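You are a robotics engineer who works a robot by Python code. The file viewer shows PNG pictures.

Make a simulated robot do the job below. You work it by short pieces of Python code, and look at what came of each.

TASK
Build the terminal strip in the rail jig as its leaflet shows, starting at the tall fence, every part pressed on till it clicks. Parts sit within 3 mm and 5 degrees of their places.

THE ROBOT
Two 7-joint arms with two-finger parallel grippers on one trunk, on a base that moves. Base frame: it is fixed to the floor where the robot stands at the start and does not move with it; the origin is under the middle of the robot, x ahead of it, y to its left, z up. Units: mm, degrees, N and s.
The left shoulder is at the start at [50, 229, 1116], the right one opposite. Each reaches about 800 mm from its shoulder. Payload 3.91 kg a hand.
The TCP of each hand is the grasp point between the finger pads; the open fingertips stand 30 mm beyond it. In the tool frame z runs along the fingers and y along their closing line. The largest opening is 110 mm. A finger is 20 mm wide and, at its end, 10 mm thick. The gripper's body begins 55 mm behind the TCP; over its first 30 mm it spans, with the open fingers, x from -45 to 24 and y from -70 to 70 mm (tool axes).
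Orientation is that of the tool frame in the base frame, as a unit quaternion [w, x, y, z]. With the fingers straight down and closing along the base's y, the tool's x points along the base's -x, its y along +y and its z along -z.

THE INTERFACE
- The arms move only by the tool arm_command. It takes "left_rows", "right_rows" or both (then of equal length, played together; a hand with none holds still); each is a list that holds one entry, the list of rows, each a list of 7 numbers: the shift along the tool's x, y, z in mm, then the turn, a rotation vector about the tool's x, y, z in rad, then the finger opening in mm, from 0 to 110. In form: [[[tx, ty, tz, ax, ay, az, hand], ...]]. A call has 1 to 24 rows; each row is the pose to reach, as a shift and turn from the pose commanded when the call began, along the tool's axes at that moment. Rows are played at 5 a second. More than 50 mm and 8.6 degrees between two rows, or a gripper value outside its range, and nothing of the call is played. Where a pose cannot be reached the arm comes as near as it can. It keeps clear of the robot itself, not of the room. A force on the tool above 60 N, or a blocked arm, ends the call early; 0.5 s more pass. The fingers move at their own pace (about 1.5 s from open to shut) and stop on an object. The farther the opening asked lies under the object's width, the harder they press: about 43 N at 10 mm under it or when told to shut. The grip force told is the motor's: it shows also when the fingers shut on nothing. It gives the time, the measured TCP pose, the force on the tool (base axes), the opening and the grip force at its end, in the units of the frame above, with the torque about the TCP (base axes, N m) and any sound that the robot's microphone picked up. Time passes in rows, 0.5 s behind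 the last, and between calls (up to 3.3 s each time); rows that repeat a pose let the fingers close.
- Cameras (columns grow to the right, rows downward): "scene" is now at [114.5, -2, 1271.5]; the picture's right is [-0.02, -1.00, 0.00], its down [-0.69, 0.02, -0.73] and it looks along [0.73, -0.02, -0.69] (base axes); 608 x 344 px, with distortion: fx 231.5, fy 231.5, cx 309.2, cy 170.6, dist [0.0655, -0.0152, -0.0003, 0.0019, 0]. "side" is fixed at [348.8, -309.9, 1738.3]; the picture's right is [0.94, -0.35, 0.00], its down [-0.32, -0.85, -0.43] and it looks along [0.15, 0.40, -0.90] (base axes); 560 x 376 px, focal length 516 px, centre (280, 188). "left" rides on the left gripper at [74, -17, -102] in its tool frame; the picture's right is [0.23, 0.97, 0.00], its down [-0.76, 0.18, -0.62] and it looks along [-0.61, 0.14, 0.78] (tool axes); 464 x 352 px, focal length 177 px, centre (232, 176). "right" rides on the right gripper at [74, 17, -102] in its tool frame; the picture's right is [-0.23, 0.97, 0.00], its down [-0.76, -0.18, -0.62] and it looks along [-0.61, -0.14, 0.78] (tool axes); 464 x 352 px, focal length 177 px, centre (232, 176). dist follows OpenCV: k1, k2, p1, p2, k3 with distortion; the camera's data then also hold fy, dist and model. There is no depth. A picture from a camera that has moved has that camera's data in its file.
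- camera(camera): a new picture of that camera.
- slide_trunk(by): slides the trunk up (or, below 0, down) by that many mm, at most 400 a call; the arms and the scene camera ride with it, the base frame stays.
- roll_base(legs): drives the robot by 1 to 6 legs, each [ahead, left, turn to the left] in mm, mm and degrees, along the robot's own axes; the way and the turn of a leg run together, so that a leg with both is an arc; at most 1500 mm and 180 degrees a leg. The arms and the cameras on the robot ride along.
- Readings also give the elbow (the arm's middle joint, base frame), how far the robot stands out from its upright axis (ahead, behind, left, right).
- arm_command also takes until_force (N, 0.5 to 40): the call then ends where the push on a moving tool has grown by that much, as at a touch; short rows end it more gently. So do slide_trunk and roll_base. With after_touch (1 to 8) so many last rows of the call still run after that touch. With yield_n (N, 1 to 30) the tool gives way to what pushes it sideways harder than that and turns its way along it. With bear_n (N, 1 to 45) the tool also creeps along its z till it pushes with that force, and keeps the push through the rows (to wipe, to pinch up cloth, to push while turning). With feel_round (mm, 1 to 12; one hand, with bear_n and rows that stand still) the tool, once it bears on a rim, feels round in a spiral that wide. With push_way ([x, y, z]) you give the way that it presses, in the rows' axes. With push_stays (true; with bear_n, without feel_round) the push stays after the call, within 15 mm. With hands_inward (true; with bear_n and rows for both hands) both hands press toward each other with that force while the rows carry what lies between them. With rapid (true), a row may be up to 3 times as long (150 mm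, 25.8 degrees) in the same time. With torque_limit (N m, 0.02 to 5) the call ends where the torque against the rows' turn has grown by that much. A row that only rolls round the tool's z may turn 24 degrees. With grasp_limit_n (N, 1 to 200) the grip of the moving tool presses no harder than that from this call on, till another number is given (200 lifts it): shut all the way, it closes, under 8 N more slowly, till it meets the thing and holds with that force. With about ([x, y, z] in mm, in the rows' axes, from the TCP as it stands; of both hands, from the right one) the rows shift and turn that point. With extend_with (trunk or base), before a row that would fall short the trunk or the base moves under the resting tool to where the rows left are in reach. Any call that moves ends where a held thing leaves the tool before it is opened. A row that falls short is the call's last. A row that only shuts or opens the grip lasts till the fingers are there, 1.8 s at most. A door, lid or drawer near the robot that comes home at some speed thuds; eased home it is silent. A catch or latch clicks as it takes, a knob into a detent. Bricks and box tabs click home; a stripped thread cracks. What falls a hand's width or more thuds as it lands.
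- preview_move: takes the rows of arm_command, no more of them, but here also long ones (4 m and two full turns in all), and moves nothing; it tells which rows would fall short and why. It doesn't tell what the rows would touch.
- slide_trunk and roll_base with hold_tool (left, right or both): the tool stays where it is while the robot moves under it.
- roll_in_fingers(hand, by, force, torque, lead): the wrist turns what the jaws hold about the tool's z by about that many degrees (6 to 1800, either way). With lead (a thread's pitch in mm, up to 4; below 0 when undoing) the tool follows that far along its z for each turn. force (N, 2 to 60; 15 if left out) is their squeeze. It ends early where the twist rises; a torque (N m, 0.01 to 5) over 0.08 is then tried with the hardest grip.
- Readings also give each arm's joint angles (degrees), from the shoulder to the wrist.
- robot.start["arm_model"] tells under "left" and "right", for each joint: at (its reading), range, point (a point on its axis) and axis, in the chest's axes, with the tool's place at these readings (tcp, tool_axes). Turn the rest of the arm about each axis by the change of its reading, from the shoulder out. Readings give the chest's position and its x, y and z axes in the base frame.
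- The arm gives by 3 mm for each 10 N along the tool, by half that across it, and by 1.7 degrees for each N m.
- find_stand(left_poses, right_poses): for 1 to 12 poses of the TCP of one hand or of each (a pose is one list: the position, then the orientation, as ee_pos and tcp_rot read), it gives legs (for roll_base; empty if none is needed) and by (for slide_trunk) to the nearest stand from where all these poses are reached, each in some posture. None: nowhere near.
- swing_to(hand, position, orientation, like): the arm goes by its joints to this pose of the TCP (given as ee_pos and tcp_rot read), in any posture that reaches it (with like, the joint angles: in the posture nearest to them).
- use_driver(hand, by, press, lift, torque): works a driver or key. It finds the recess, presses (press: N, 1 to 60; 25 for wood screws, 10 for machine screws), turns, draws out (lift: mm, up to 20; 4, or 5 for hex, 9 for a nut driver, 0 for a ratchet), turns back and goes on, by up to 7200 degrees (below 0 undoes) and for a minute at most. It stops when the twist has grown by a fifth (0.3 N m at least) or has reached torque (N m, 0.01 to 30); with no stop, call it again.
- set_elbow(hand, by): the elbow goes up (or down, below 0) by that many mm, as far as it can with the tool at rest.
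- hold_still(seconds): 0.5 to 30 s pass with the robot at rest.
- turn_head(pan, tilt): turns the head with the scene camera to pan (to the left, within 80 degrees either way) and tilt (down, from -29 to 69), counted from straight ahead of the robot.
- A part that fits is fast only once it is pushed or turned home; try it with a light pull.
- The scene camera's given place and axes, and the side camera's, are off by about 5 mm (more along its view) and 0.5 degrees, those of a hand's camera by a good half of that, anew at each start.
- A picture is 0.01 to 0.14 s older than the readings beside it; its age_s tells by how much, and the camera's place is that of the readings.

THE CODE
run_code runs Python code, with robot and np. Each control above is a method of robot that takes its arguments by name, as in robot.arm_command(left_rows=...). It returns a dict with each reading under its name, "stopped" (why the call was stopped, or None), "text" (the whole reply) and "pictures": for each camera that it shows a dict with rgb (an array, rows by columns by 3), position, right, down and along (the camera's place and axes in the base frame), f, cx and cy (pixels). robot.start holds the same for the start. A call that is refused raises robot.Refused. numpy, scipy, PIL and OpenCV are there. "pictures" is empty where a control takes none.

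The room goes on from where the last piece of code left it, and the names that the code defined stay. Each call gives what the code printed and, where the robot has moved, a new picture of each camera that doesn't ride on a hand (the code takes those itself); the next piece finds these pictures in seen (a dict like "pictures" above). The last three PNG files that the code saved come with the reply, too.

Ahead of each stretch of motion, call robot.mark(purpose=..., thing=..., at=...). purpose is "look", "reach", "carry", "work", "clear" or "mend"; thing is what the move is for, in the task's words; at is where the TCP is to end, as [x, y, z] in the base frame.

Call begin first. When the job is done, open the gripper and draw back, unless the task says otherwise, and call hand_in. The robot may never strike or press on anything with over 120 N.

Request:
begin()

```text
The code runs in /workdir/runs/start0.
time: 0.0
left_ee_pos: [487.1, 192.3, 1153.2]
left_tcp_rot: [-0.001, -0.001, 1.0, 0.0]
left_contact_force: [-0.9, 0.1, -0.8]
left_wrist_torque: [-0.01, 0.01, -0.02]
left_grip_width: 109.9
left_grasp_force: 0.0
left_joint angles: [109.7, 34.4, -77.9, 80.2, -76.6, 115.2, -129.4]
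left_elbow: [300.2, 387.4, 1208.9]
right_ee_pos: [334.8, -109.2, 1130.6]
right_tcp_rot: [0.0, 0.0, 1.0, 0.0]
right_contact_force: [0.3, 0.1, -0.7]
right_wrist_torque: [-0.02, -0.01, 0.02]
right_grip_width: 110.2
right_grasp_force: 0.2
right_joint angles: [102.5, 31.9, -63.3, 113.1, -65.0, 115.2, -90.5]
right_elbow: [312.8, -380.2, 1184.4]
trunk travel left (down, up): [-336.0, 167.0]
robot x, y, heading: [0.9, -3.9, 0.1]
stands out: [534.0, 295.0, 457.0, 446.0]
chest position: [-0.2, 0.1, 1117.1]
chest axes: [[1.0, 0.0, 0.0], [0.0, 1.0, 0.0], [0.0, 0.0, 1.0]]
head pan, tilt: [-1.3, 43.4]
at 0 s; pictures: scene, side
```

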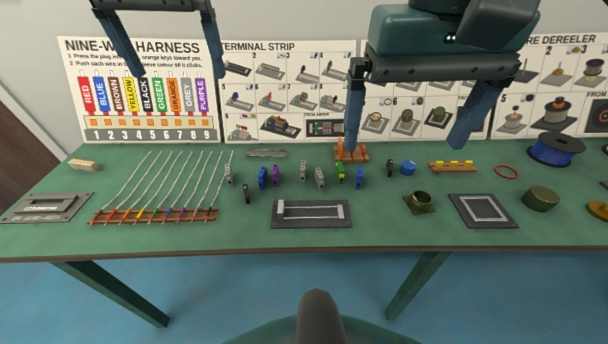

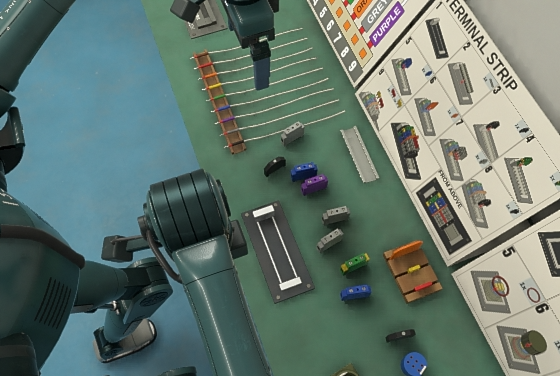

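```python
from PIL import Image
import cv2, os
print(os.getcwd(), os.listdir('.'))
print(robot.start.keys())
print(robot.start['arm_model'])
P={}
for c in ['scene','side','left','right']:
    r=robot.camera(camera=c)
    p=r['pictures'][c]; P[c]=p
    print(c,{k:(v if k!='rgb' else v.shape) for k,v in p.items()})
def save(p,name,box=None,s=3):
    im=Image.fromarray(p['rgb'] if isinstance(p,dict) else p)
    if box: im=im.crop(box)
    im=im.resize((int(im.width*s),int(im.height*s)),Image.LANCZOS)
    im.save(name)
save(P['left'],'l.png',s=2.5)
save(P['right'],'r.png',s=2.5)
save(P['side'],'s.png',s=2.5)
```

```text
/workdir/runs/start0 ['now.json', '.link', '.new', '.mark', '.shown', 'printed.txt', 'pics']
dict_keys(['stopped', 'text', 'time', 'left_ee_pos', 'left_tcp_rot', 'left_contact_force', 'left_wrist_torque', 'left_grip_width', 'left_grasp_force', 'left_joint angles', 'left_elbow', 'right_ee_pos', 'right_tcp_rot', 'right_contact_force', 'right_wrist_torque', 'right_grip_width', 'right_grasp_force', 'right_joint angles', 'right_elbow', 'trunk travel left (down, up)', 'robot x, y, heading', 'stands out', 'chest position', 'chest axes', 'head pan, tilt', 'pictures', 'arm_model'])
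{'left': {'at': [109.72, 34.37, -77.91, 80.17, -76.64, 115.16, -129.35], 'range': [[-66.0, 170.0], [-23.0, 147.0], [-147.0, 147.0], [2.0, 144.0], [-164.0, 164.0], [-115.0, 115.0], [-172.0, 172.0]], 'point': [[50.0, 164.6, 0.0], [50.0, 229.0, 0.0], [122.3, 281.5, 25.9], [299.8, 387.9, 94.0], [368.8, 334.7, 139.0], [486.1, 192.1, 225.8], [486.1, 192.1, 170.8]], 'axis': [[0.0, -1.0, 0.0], [-0.3375, 0.0, 0.9413], [-0.777, -0.5645, -0.2785], [0.4413, -0.1729, -0.8805], [-0.5749, 0.6989, -0.4254], [0.7723, 0.6352, -0.0002], [0.0, 0.0003, 1.0]], 'slides': [False, False, False, False, False, False, False], 'tcp': [486.1, 192.0, 35.8], 'tool_axes': [[-1.0, -0.0015, 0.0], [-0.0015, 1.0, -0.0003], [0.0, -0.0003, -1.0]]}, 'right': {'at': [102.53, 31.91, -63.28, 113.13, -65.02, 115.16, -90.49], 'range': [[-66.0, 170.0], [-23.0, 147.0], [-147.0, 147.0], [2.0, 144.0], [-164.0, 164.0], [-115.0, 115.0], [-172.0, 172.0]], 'point': [[50.0, -164.6, 0.0], [50.0, -229.0, 0.0], [127.1, -278.2, 17.1], [314.1, -377.7, 67.9], [333.1, -294.6, 116.4], [334.8, -110.0, 203.3], [334.8, -110.0, 148.3]], 'axis': [[0.0, -1.0, 0.0], [0.217, 0.0, -0.9762], [0.8286, -0.5286, 0.1842], [-0.4259, -0.3817, 0.8203], [0.0086, 0.9049, 0.4256], [-1.0, 0.0095, 0.0001], [-0.0001, 0.0004, -1.0]], 'slides': [False, False, False, False, False, False, False], 'tcp': [334.8, -109.9, 13.3], 'tool_axes': [[-1.0, 0.0008, 0.0001], [0.0008, 1.0, 0.0004], [-0.0001, 0.0004, -1.0]]}}
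scene {'position': array([ 114.5,   -2. , 1271.5]), 'right': array([-0.0229, -0.9997,  0.    ]), 'down': array([-0.6872,  0.0157, -0.7263]), 'along': array([ 0.7261, -0.0166, -0.6874]), 'f': 231.5, 'cx': 309.2, 'cy': 170.6, 'fy': 231.5, 'dist': array([ 0.0655, -0.0152, -0.0003,  0.0019,  0.    ]), 'model': 'radial', 'age_s': 0.05, 'rgb': (344, 608, 3)}
side {'position': array([ 348.8, -309.9, 1738.3]), 'right': array([ 0.9364, -0.3509,  0.    ]), 'down': array([-0.3172, -0.8464, -0.4277]), 'along': array([ 0.1501,  0.4005, -0.9039]), 'f': 515.7, 'cx': 280.0, 'cy': 188.0, 'age_s': 0.084, 'rgb': (376, 560, 3)}
left {'position': array([ 413. ,  175.1, 1253.8]), 'right': array([-0.2288,  0.9735,  0.0011]), 'down': array([0.7626, 0.1785, 0.6217]), 'along': array([ 0.605 ,  0.1431, -0.7833]), 'f': 177.2, 'cx': 232.0, 'cy': 176.0, 'age_s': 0.048, 'rgb': (352, 464, 3)}
right {'position': array([ 261.5,  -93.3, 1231.5]), 'right': array([0.2288, 0.9735, 0.0027]), 'down': array([ 0.7612, -0.1807,  0.6229]), 'along': array([ 0.6068, -0.1405, -0.7824]), 'f': 177.2, 'cx': 232.0, 'cy': 176.0, 'age_s': 0.026, 'rgb': (352, 464, 3)}
at 0 s; pictures: l.png, r.png, s.png
```

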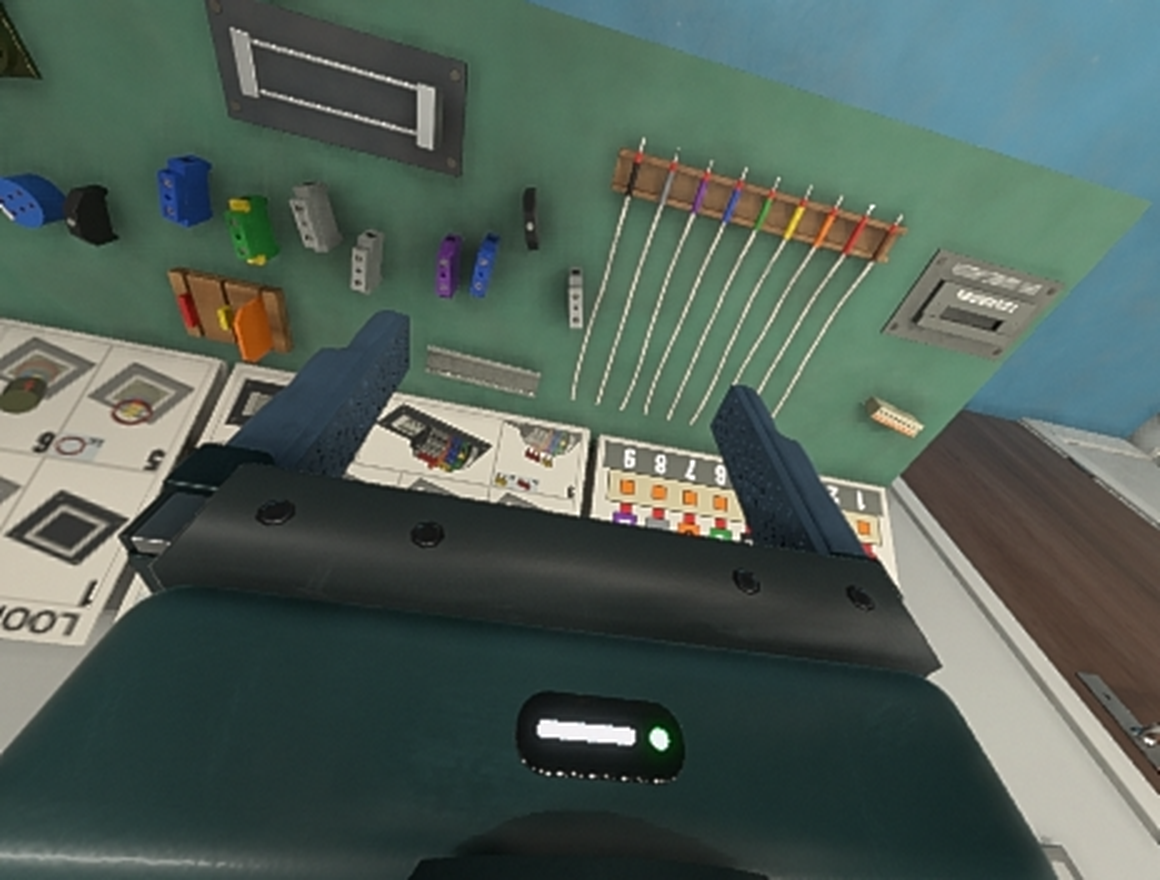

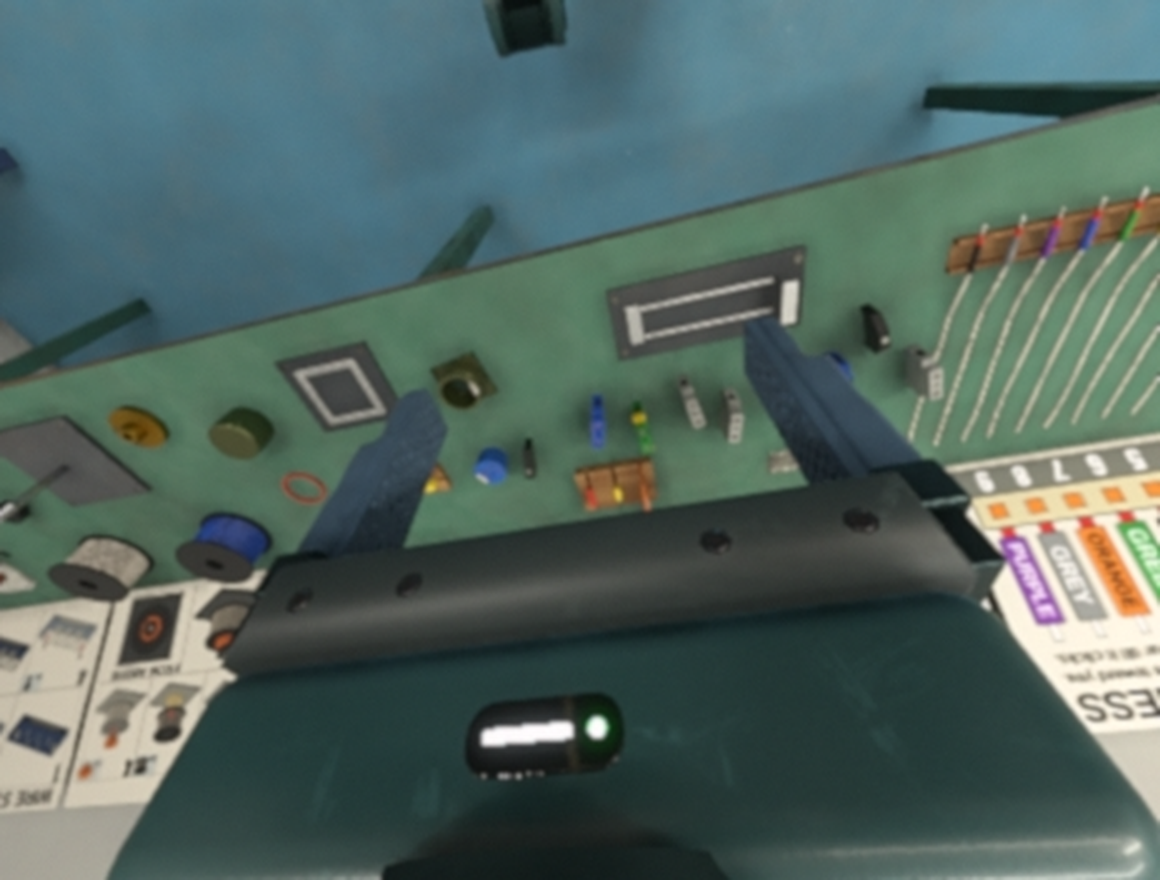

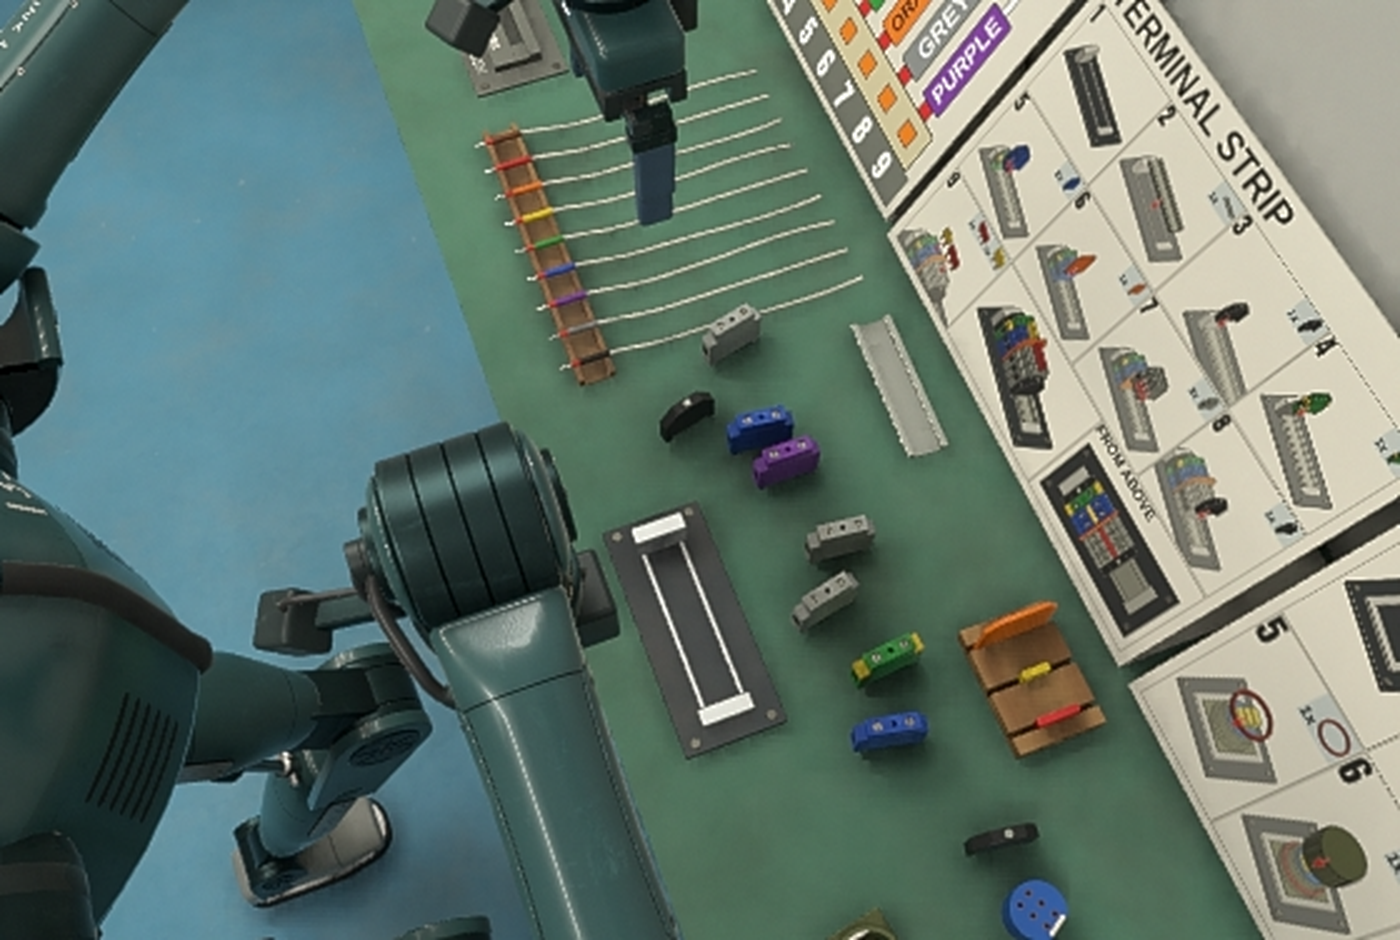

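```python
def avg(c,n=8):
    fr=[]
    for i in range(n):
        p=robot.camera(camera=c)['pictures'][c]
        fr.append(p['rgb'].astype(float))
    q=dict(p); q['rgb']=np.clip(np.mean(fr,0),0,255).astype(np.uint8)
    return q
import time
t=time.time()
r=robot.camera(camera='side'); print(r['text'])
A={c:avg(c) for c in ['scene','side','left','right']}
print(time.time()-t)
print(robot.camera(camera='side')['text'])
print(np.abs(A['side']['rgb'].astype(float)-P['side']['rgb']).mean())
src=np.float32([[1100,-38],[1480,430],[1122,665],[890,235]])/2.5
dst=np.float32([[0,0],[1500,0],[1500,1050],[0,1050]])
H=cv2.getPerspectiveTransform(src,dst)
Image.fromarray(cv2.warpPerspective(A['side']['rgb'],H,(1500,1050),flags=cv2.INTER_LANCZOS4)).save('leaf.png')
save(A['scene'],'sc.png',box=(210,30,410,240),s=6)
```

```text
taken
6.424462795257568
taken
0.7003641084093212
at 0 s; pictures: leaf.png, sc.png
```

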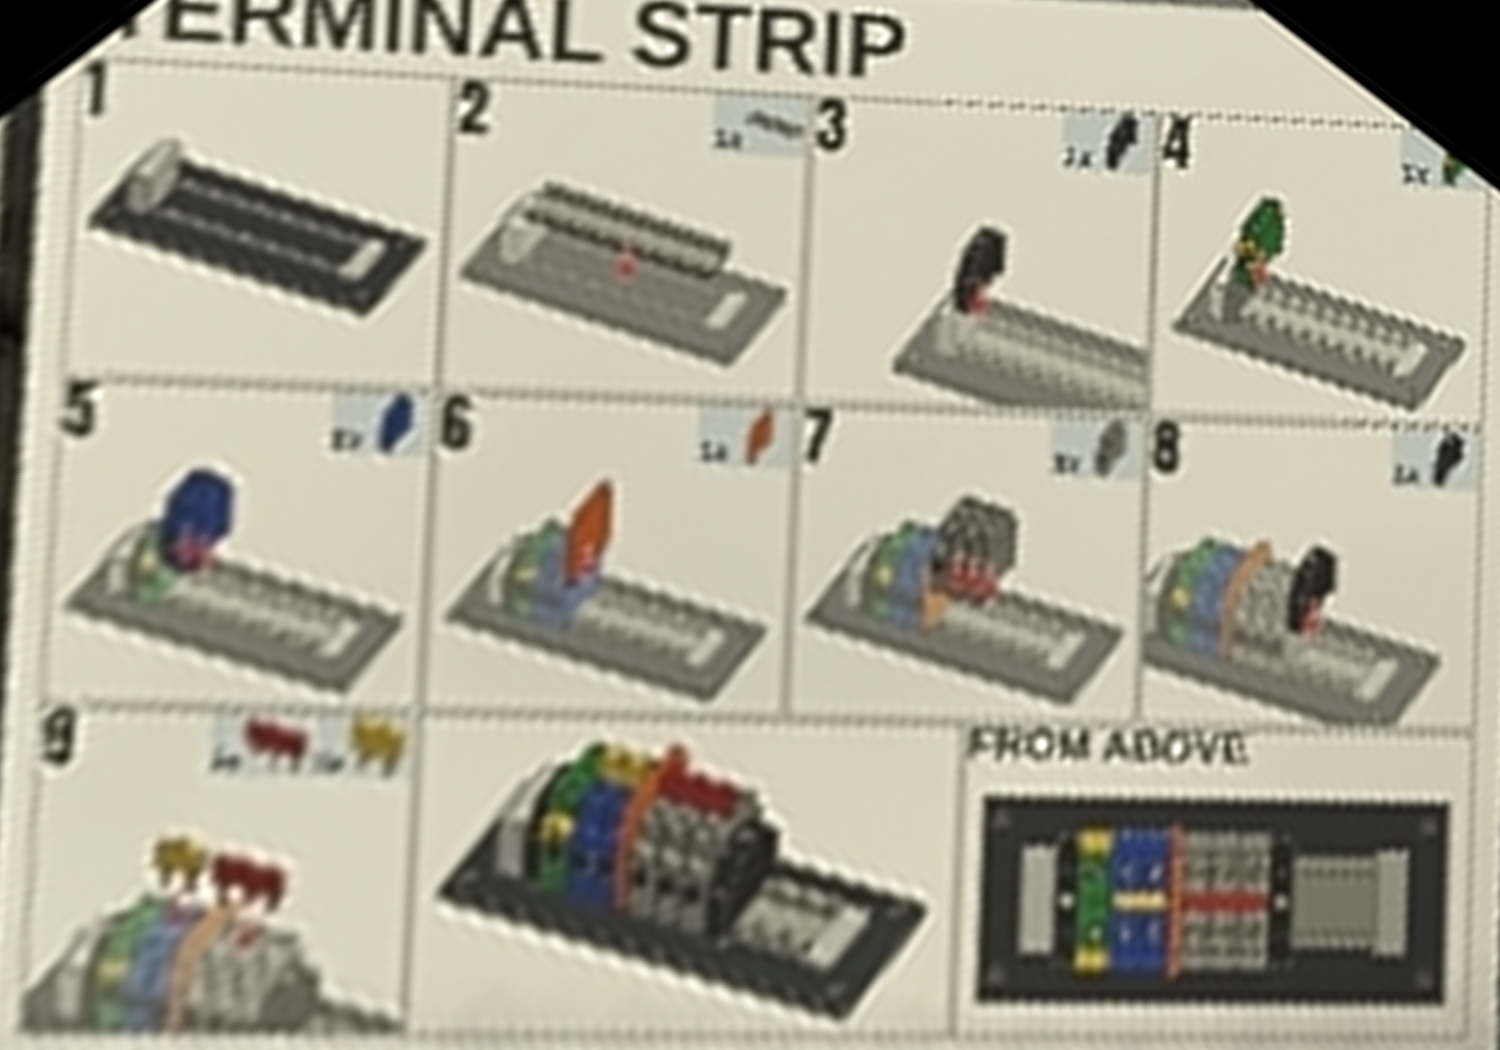

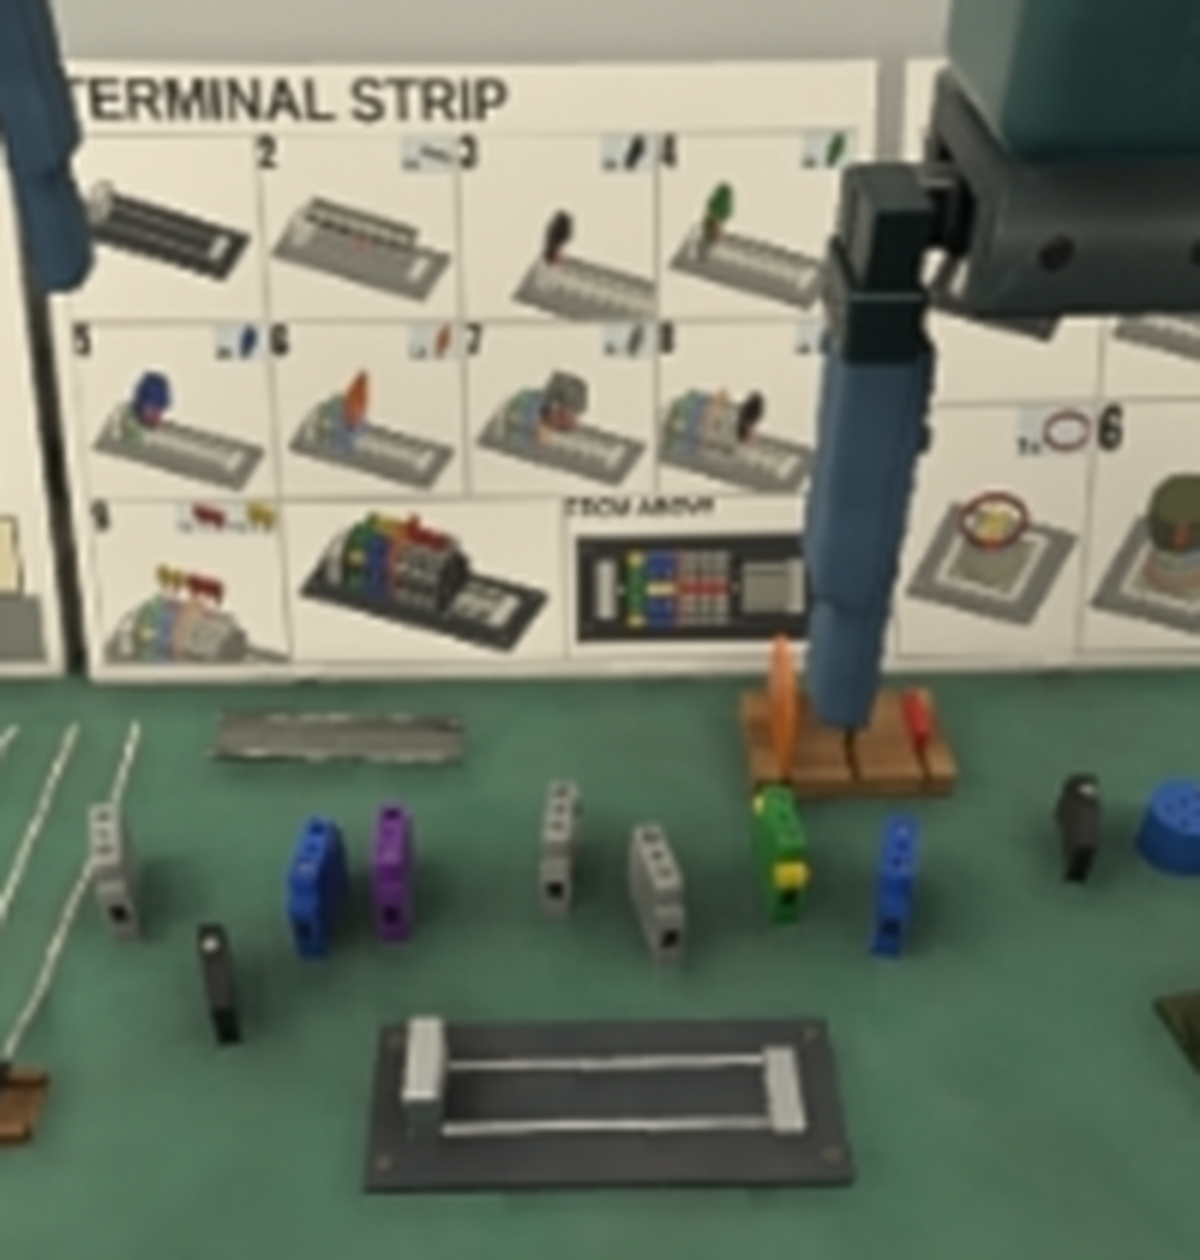

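```python
from PIL import ImageDraw
def zoom(p,name,box,s=8,grid=10,pts=None,lines=None,flip=False):
    rgb=p['rgb'] if isinstance(p,dict) else p
    im=Image.fromarray(rgb).crop(box)
    im=im.resize((int(im.width*s),int(im.height*s)),Image.BICUBIC)
    d=ImageDraw.Draw(im)
    # coordinates: continuous, pixel i spans [i,i+1]
    if grid:
        for x in range((box[0]//grid+1)*grid,box[2],grid):
            X=(x-box[0])*s; d.line([(X,0),(X,8)],fill=(255,255,0)); d.text((X+2,8),str(x),fill=(255,255,0))
            for y in range((box[1]//grid+1)*grid,box[3],grid):
                Y=(y-box[1])*s; d.ellipse([X-1,Y-1,X+1,Y+1],fill=(255,255,0))
        for y in range((box[1]//grid+1)*grid,box[3],grid):
            Y=(y-box[1])*s; d.line([(0,Y),(8,Y)],fill=(255,255,0)); d.text((10,Y-5),str(y),fill=(255,255,0))
    if pts is not None:
        for u,v in pts:
            X=(u-box[0])*s;Y=(v-box[1])*s
            d.line([(X-5,Y),(X+5,Y)],fill=(255,0,255)); d.line([(X,Y-5),(X,Y+5)],fill=(255,0,255))
    if lines is not None:
        for L in lines:
            d.line([((u-box[0])*s,(v-box[1])*s) for u,v in L],fill=(255,0,255))
    im.save(name)
zoom(A['side'],'a.png',(235,110,395,240),s=9)
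zoom(A['side'],'b.png',(300,200,460,360),s=8)
zoom(A['side'],'c.png',(230,190,330,310),s=10)
```

```text
at 0 s; pictures: a.png, b.png, c.png
```

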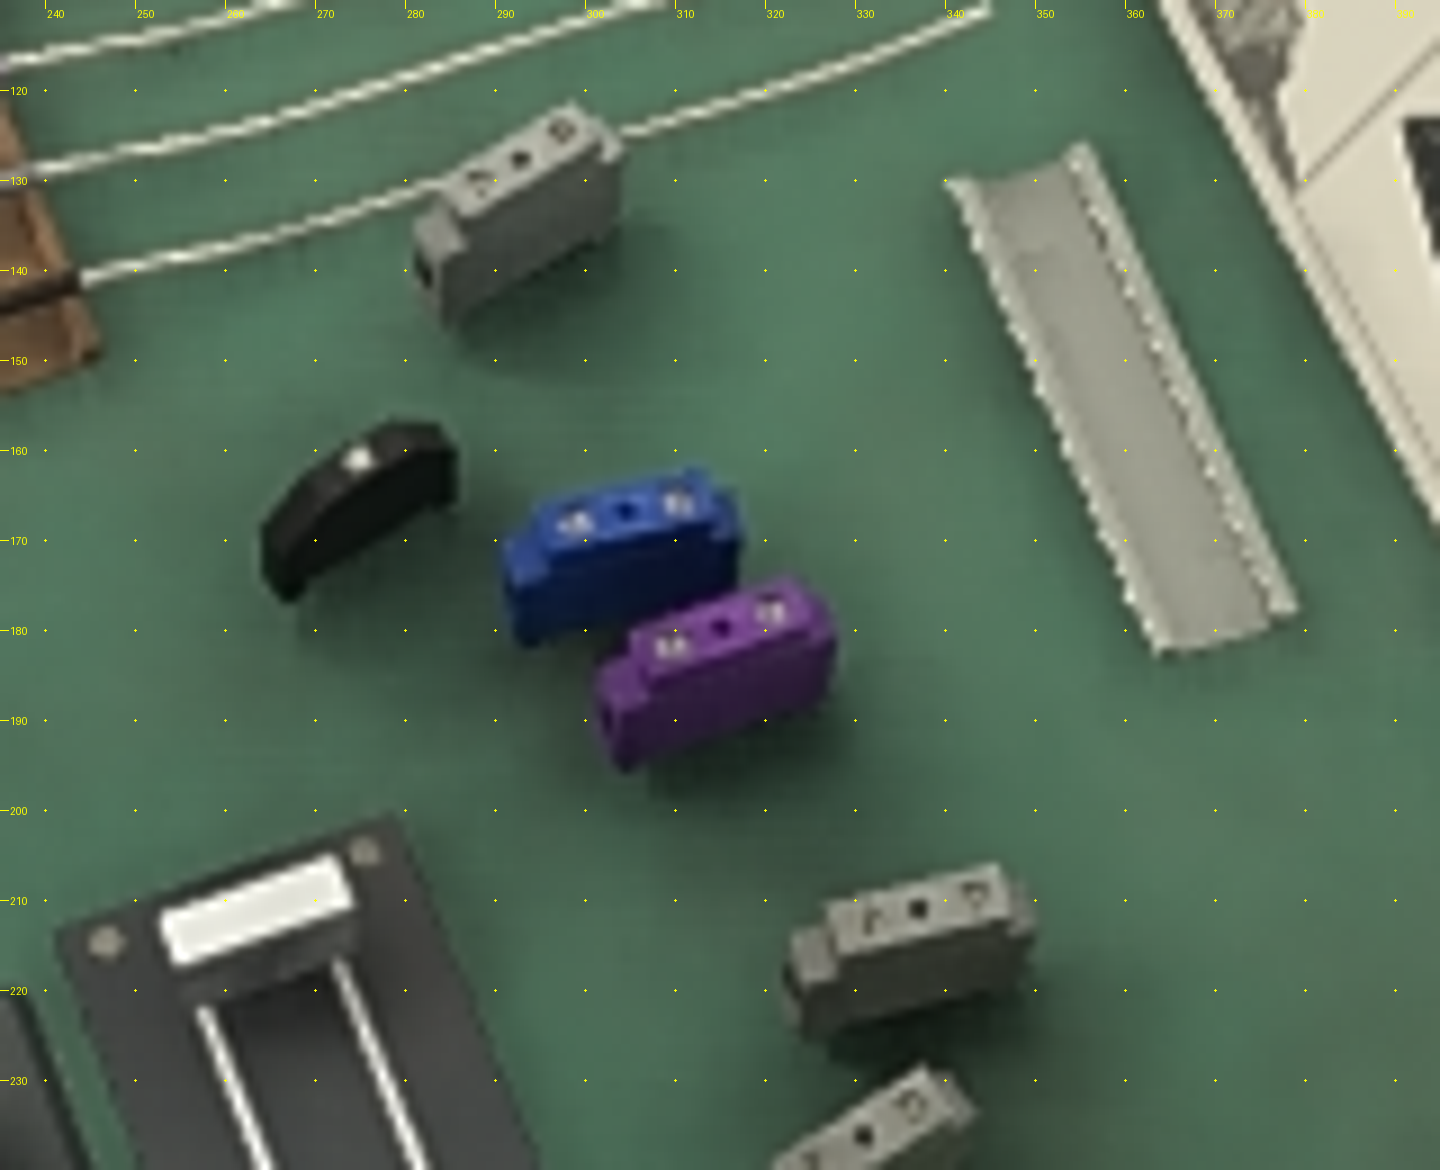

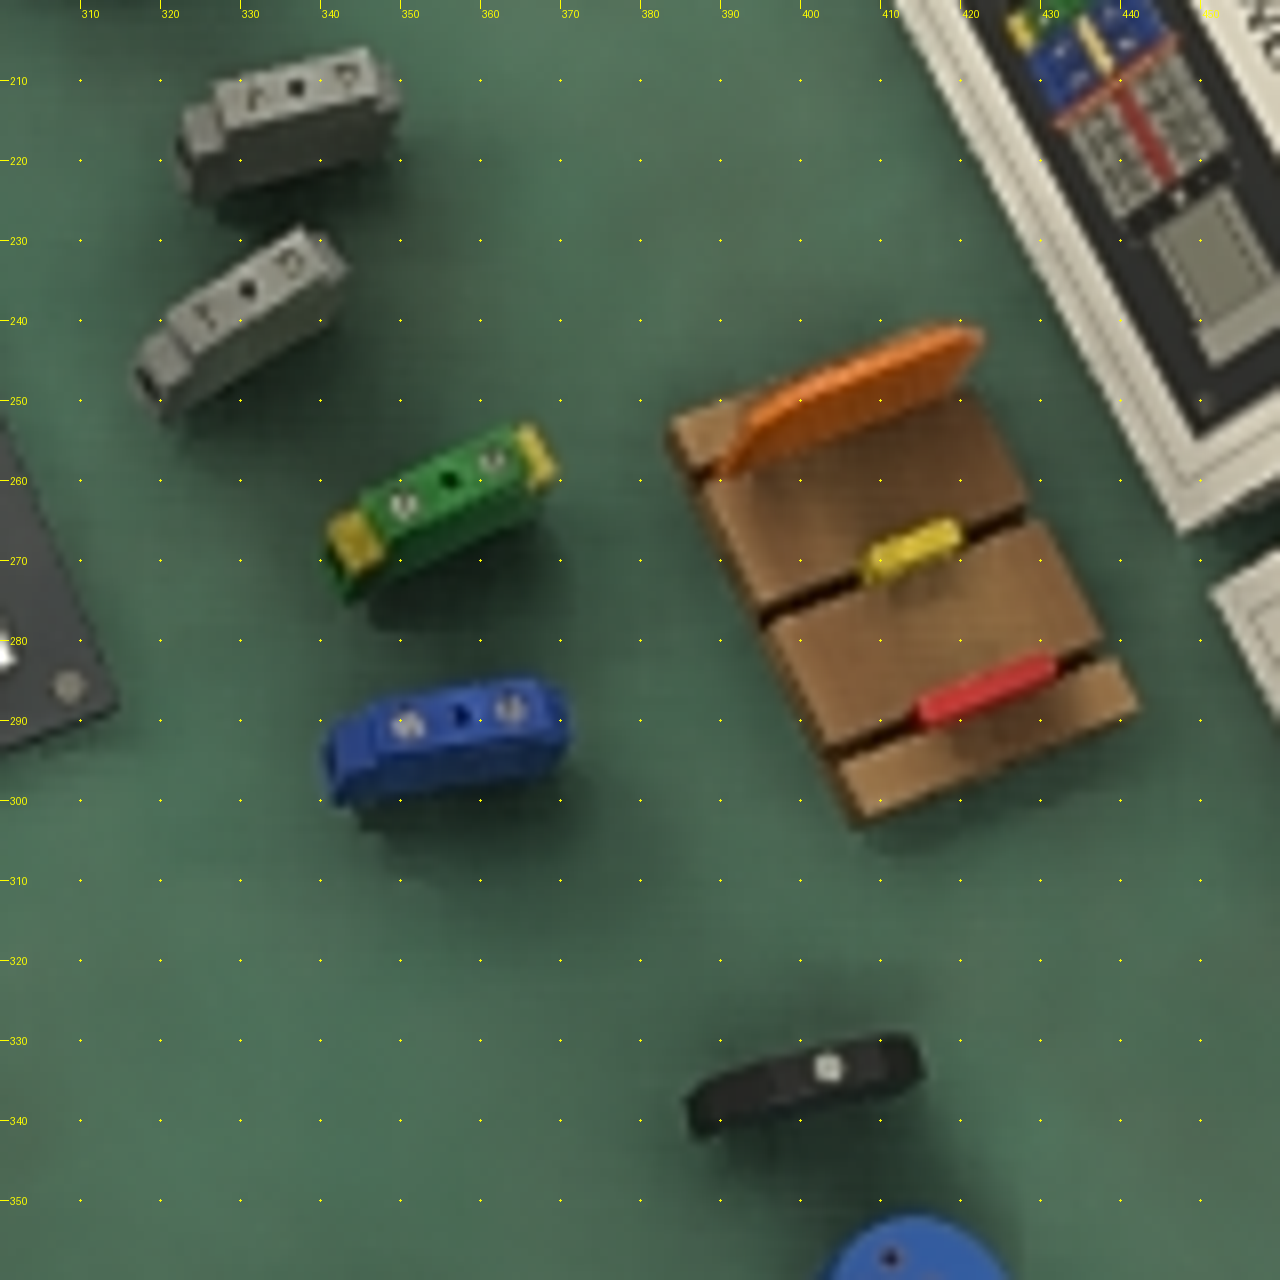

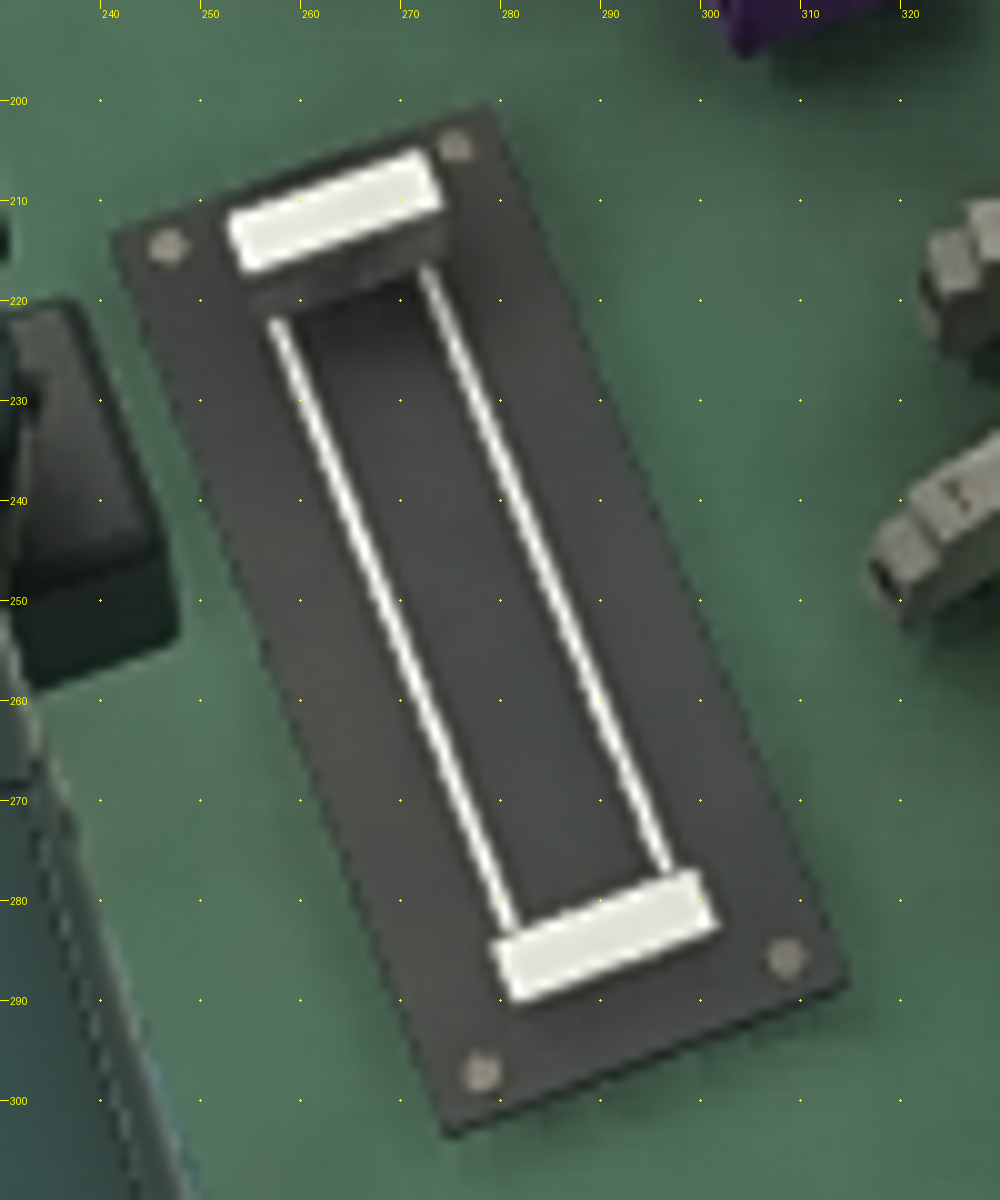

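```python
zoom(A['left'],'a.png',(10,0,170,150),s=8)
zoom(A['left'],'b.png',(120,10,260,170),s=8)
zoom(A['scene'],'c.png',(215,130,405,240),s=8)
```

```text
at 0 s; pictures: a.png, b.png, c.png
```

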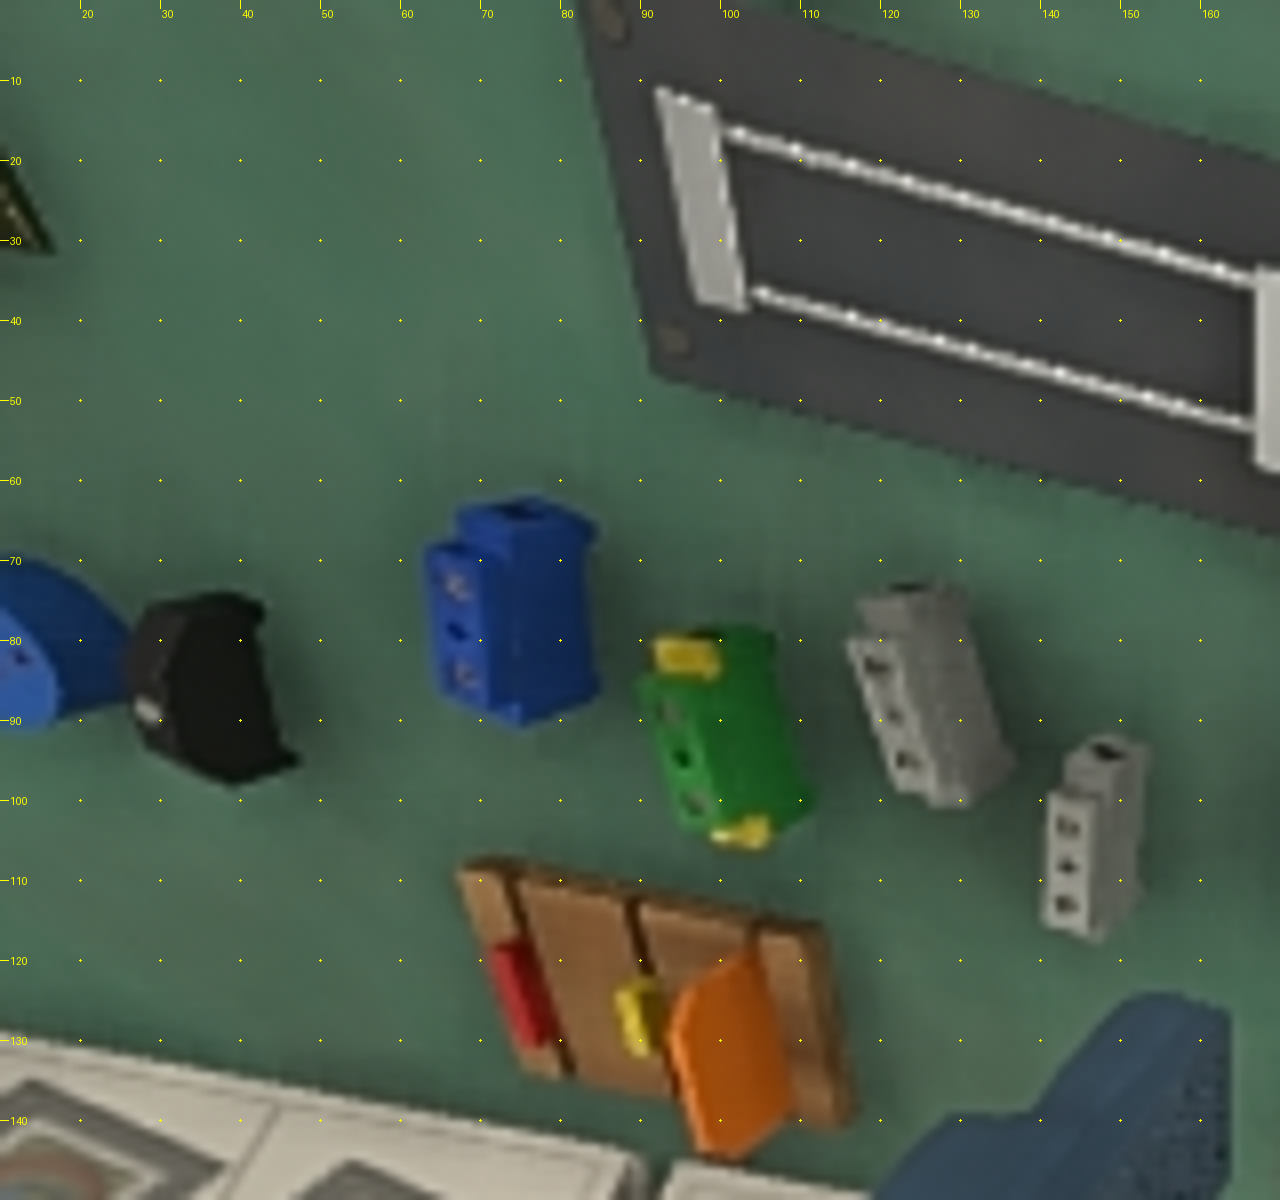

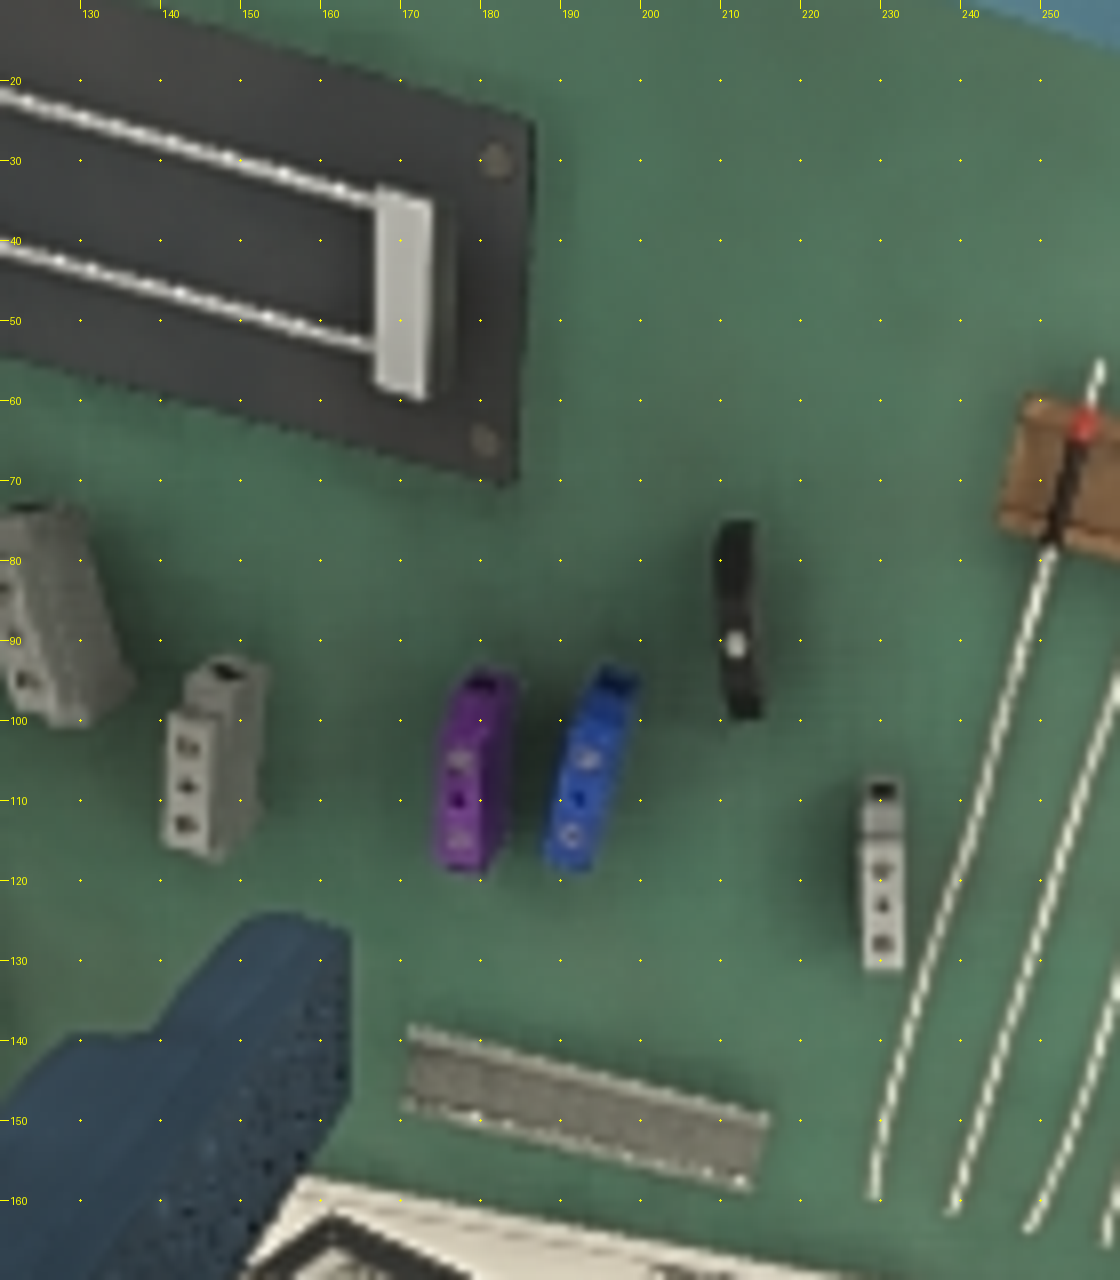

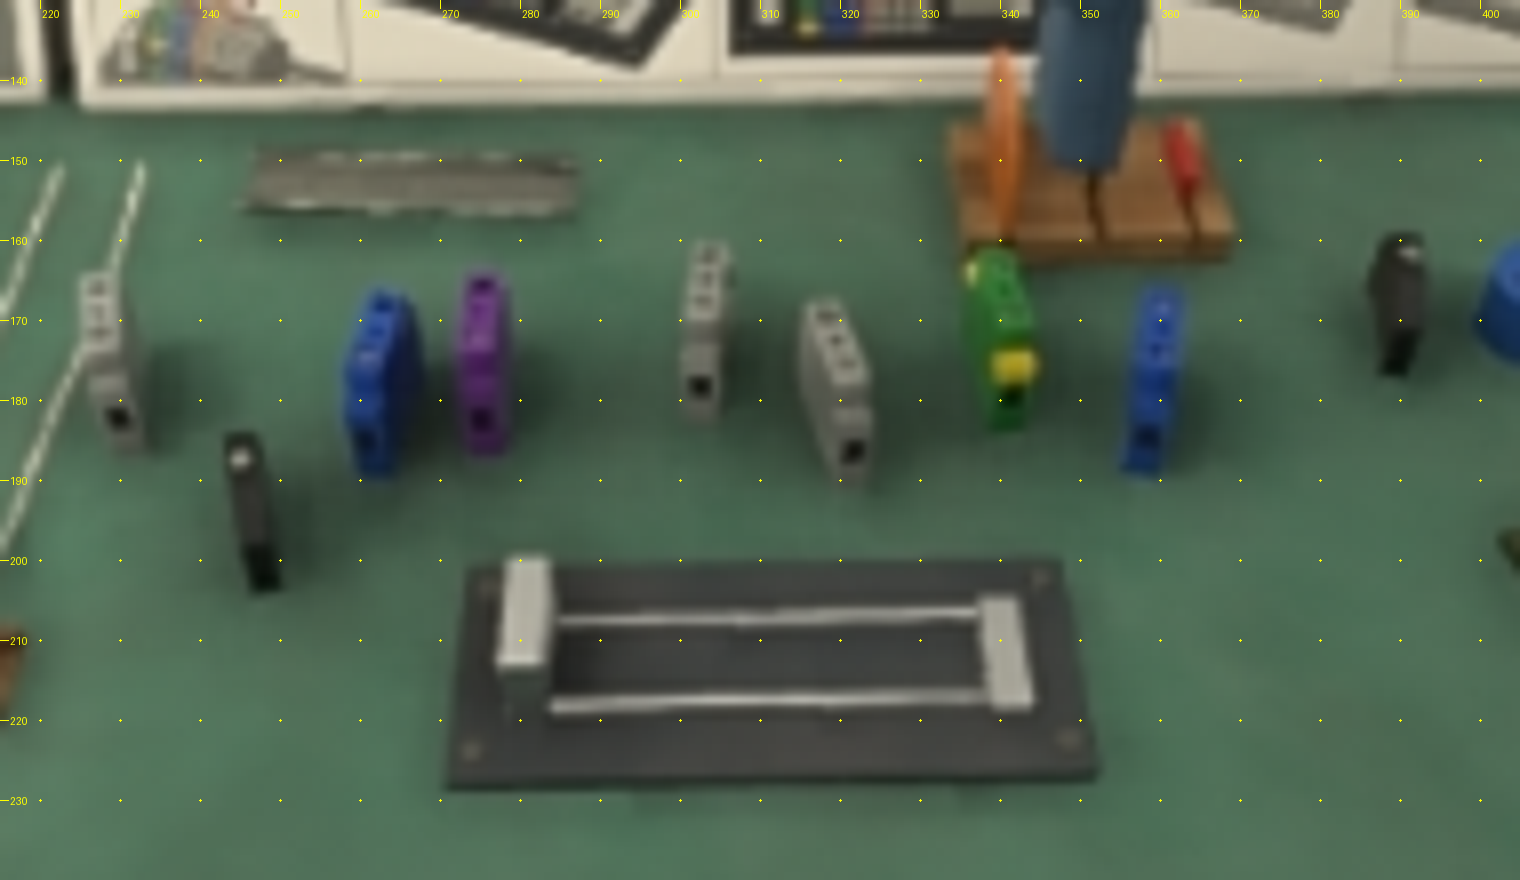

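```python
zoom(A['right'],'a.png',(200,90,390,215),s=8)
from scipy.spatial.transform import Rotation as Rot
from scipy.optimize import least_squares
def camR(p): 
    M=np.array([p['right'],p['down'],p['along']],float)
    U,S,Vt=np.linalg.svd(M); return U@Vt
def proj(p,X):
    X=np.atleast_2d(np.array(X,float))
    c=(X-p['position'])@camR(p).T
    x=c[:,0]/c[:,2]; y=c[:,1]/c[:,2]
    if 'dist' in p:
        k1,k2,p1,p2,k3=p['dist']; r2=x*x+y*y; k=1+k1*r2+k2*r2**2+k3*r2**3
        x,y=x*k+2*p1*x*y+p2*(r2+2*x*x), y*k+p1*(r2+2*y*y)+2*p2*x*y
    return np.c_[p['cx']+p['f']*x,p['cy']+p.get('fy',p['f'])*y]
def ray(p,uv):
    if 'dist' in p:
        K=np.array([[p['f'],0,p['cx']],[0,p['fy'],p['cy']],[0,0,1]])
        x,y=cv2.undistortPoints(np.array([[uv]],float),K,np.array(p['dist']))[0,0]
    else: x=(uv[0]-p['cx'])/p['f']; y=(uv[1]-p['cy'])/p['f']
    d=camR(p).T@np.array([x,y,1]); return d/np.linalg.norm(d)
def onz(p,uv,z):
    d=ray(p,uv); return p['position']+d*(z-p['position'][2])/d[2]
def tri(obs):
    M=np.zeros((3,3));b=np.zeros(3)
    for p,uv in obs:
        d=ray(p,uv);Q=np.eye(3)-np.outer(d,d);M+=Q;b+=Q@p['position']
    X=np.linalg.solve(M,b)
    return X,[np.round(proj(p,X)[0]-uv,1) for p,uv in obs]
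OB={
's_nl':dict(side=(246.8,214.6),left=(182.0,29.9),scene=(273.8,223.7)),
's_fl':dict(side=(275.5,204.6),left=(180.6,65.0),scene=(276.0,203.3)),
's_nr':dict(side=(278.3,297.2),left=(86.5,2.7),scene=(348.6,222.3)),
's_fr':dict(side=(308.6,285.8),left=(94.4,42.6),scene=(345.0,202.2)),
'g1':dict(side=(292.8,127.7),left=(230.3,123.0),scene=(227.2,169.2)),
'g2':dict(side=(337.0,211.0),left=(143.4,108.2),scene=(303.3,164.8)),
'g3':dict(side=(331.0,236.2),left=(121.7,89.2),scene=(319.4,172.6)),
'k1':dict(side=(274.8,160.9),left=(212.0,90.4),scene=(245.0,187.2)),
'k2':dict(side=(403.6,333.4),left=(28.3,88.8),scene=(391.3,161.6)),
'b1':dict(side=(304.6,166.8),left=(192.4,109.8),scene=(261.8,171.2)),
'b2':dict(side=(357.7,289.4),left=(67.2,78.9),scene=(360.2,170.8)),
'pu':dict(side=(315.2,179.8),left=(177.3,109.9)),
'gr':dict(side=(356.2,260.0),left=(95.4,94.6),scene=(340.5,166.3)),
}
for k,o in OB.items():
    X,e=tri([(A[c],uv) for c,uv in o.items()]); print(k,X.round(1),e)
```

```text
s_nl [426.3  75.4 802.2] [array([ 1.3, -1.3]), array([-1.3, -1. ]), array([-0.5,  1.1])]
s_fl [486.4  75.6 802.9] [array([ 1.3, -1.4]), array([-1.4, -0.9]), array([-0.6,  1.1])]
s_nr [427.3 -99.8 800. ] [array([ 1.6, -0.7]), array([-2.6, -1.4]), array([-1.2,  1.3])]
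s_fr [487.4 -99.5 800.7] [array([ 1.7, -0.9]), array([-2.4, -1.3]), array([-1.1,  1.2])]
g1 [571.3 206.3 846.2] [array([ 0.6, -1.8]), array([-1. , -0.7]), array([-0.1,  0.7])]
g2 [584.1   5.7 844.5] [array([ 1.3, -1.5]), array([-2. , -0.6]), array([-0.8,  1.3])]
g3 [553.9 -36.7 843.1] [array([ 1.2, -1.2]), array([-2.1, -0.6]), array([-0.9,  1.2])]
k1 [512.9 151.7 836.8] [array([ 1. , -1.7]), array([-1.3, -0.8]), array([-0.4,  1. ])]
k2 [ 603.2 -241.1  833.6] [array([ 1.4, -0.6]), array([-3.2, -0.5]), array([-1.4,  1.3])]
b1 [561.6 114.9 845. ] [array([ 1. , -1.8]), array([-1.5, -0.7]), array([-0.5,  1. ])]
b2 [ 559.3 -145.1  841.9] [array([ 1.4, -0.8]), array([-2.8, -0.7]), array([-1.2,  1.3])]
pu [571.2  82.8 836.8] [array([ 0.9, -0.7]), array([-0.1, -1.1])]
gr [578.8 -95.  842. ] [array([ 1.3, -0.8]), array([-2.4, -0.6]), array([-1.2,  1.2])]
at 0 s; pictures: a.png
```

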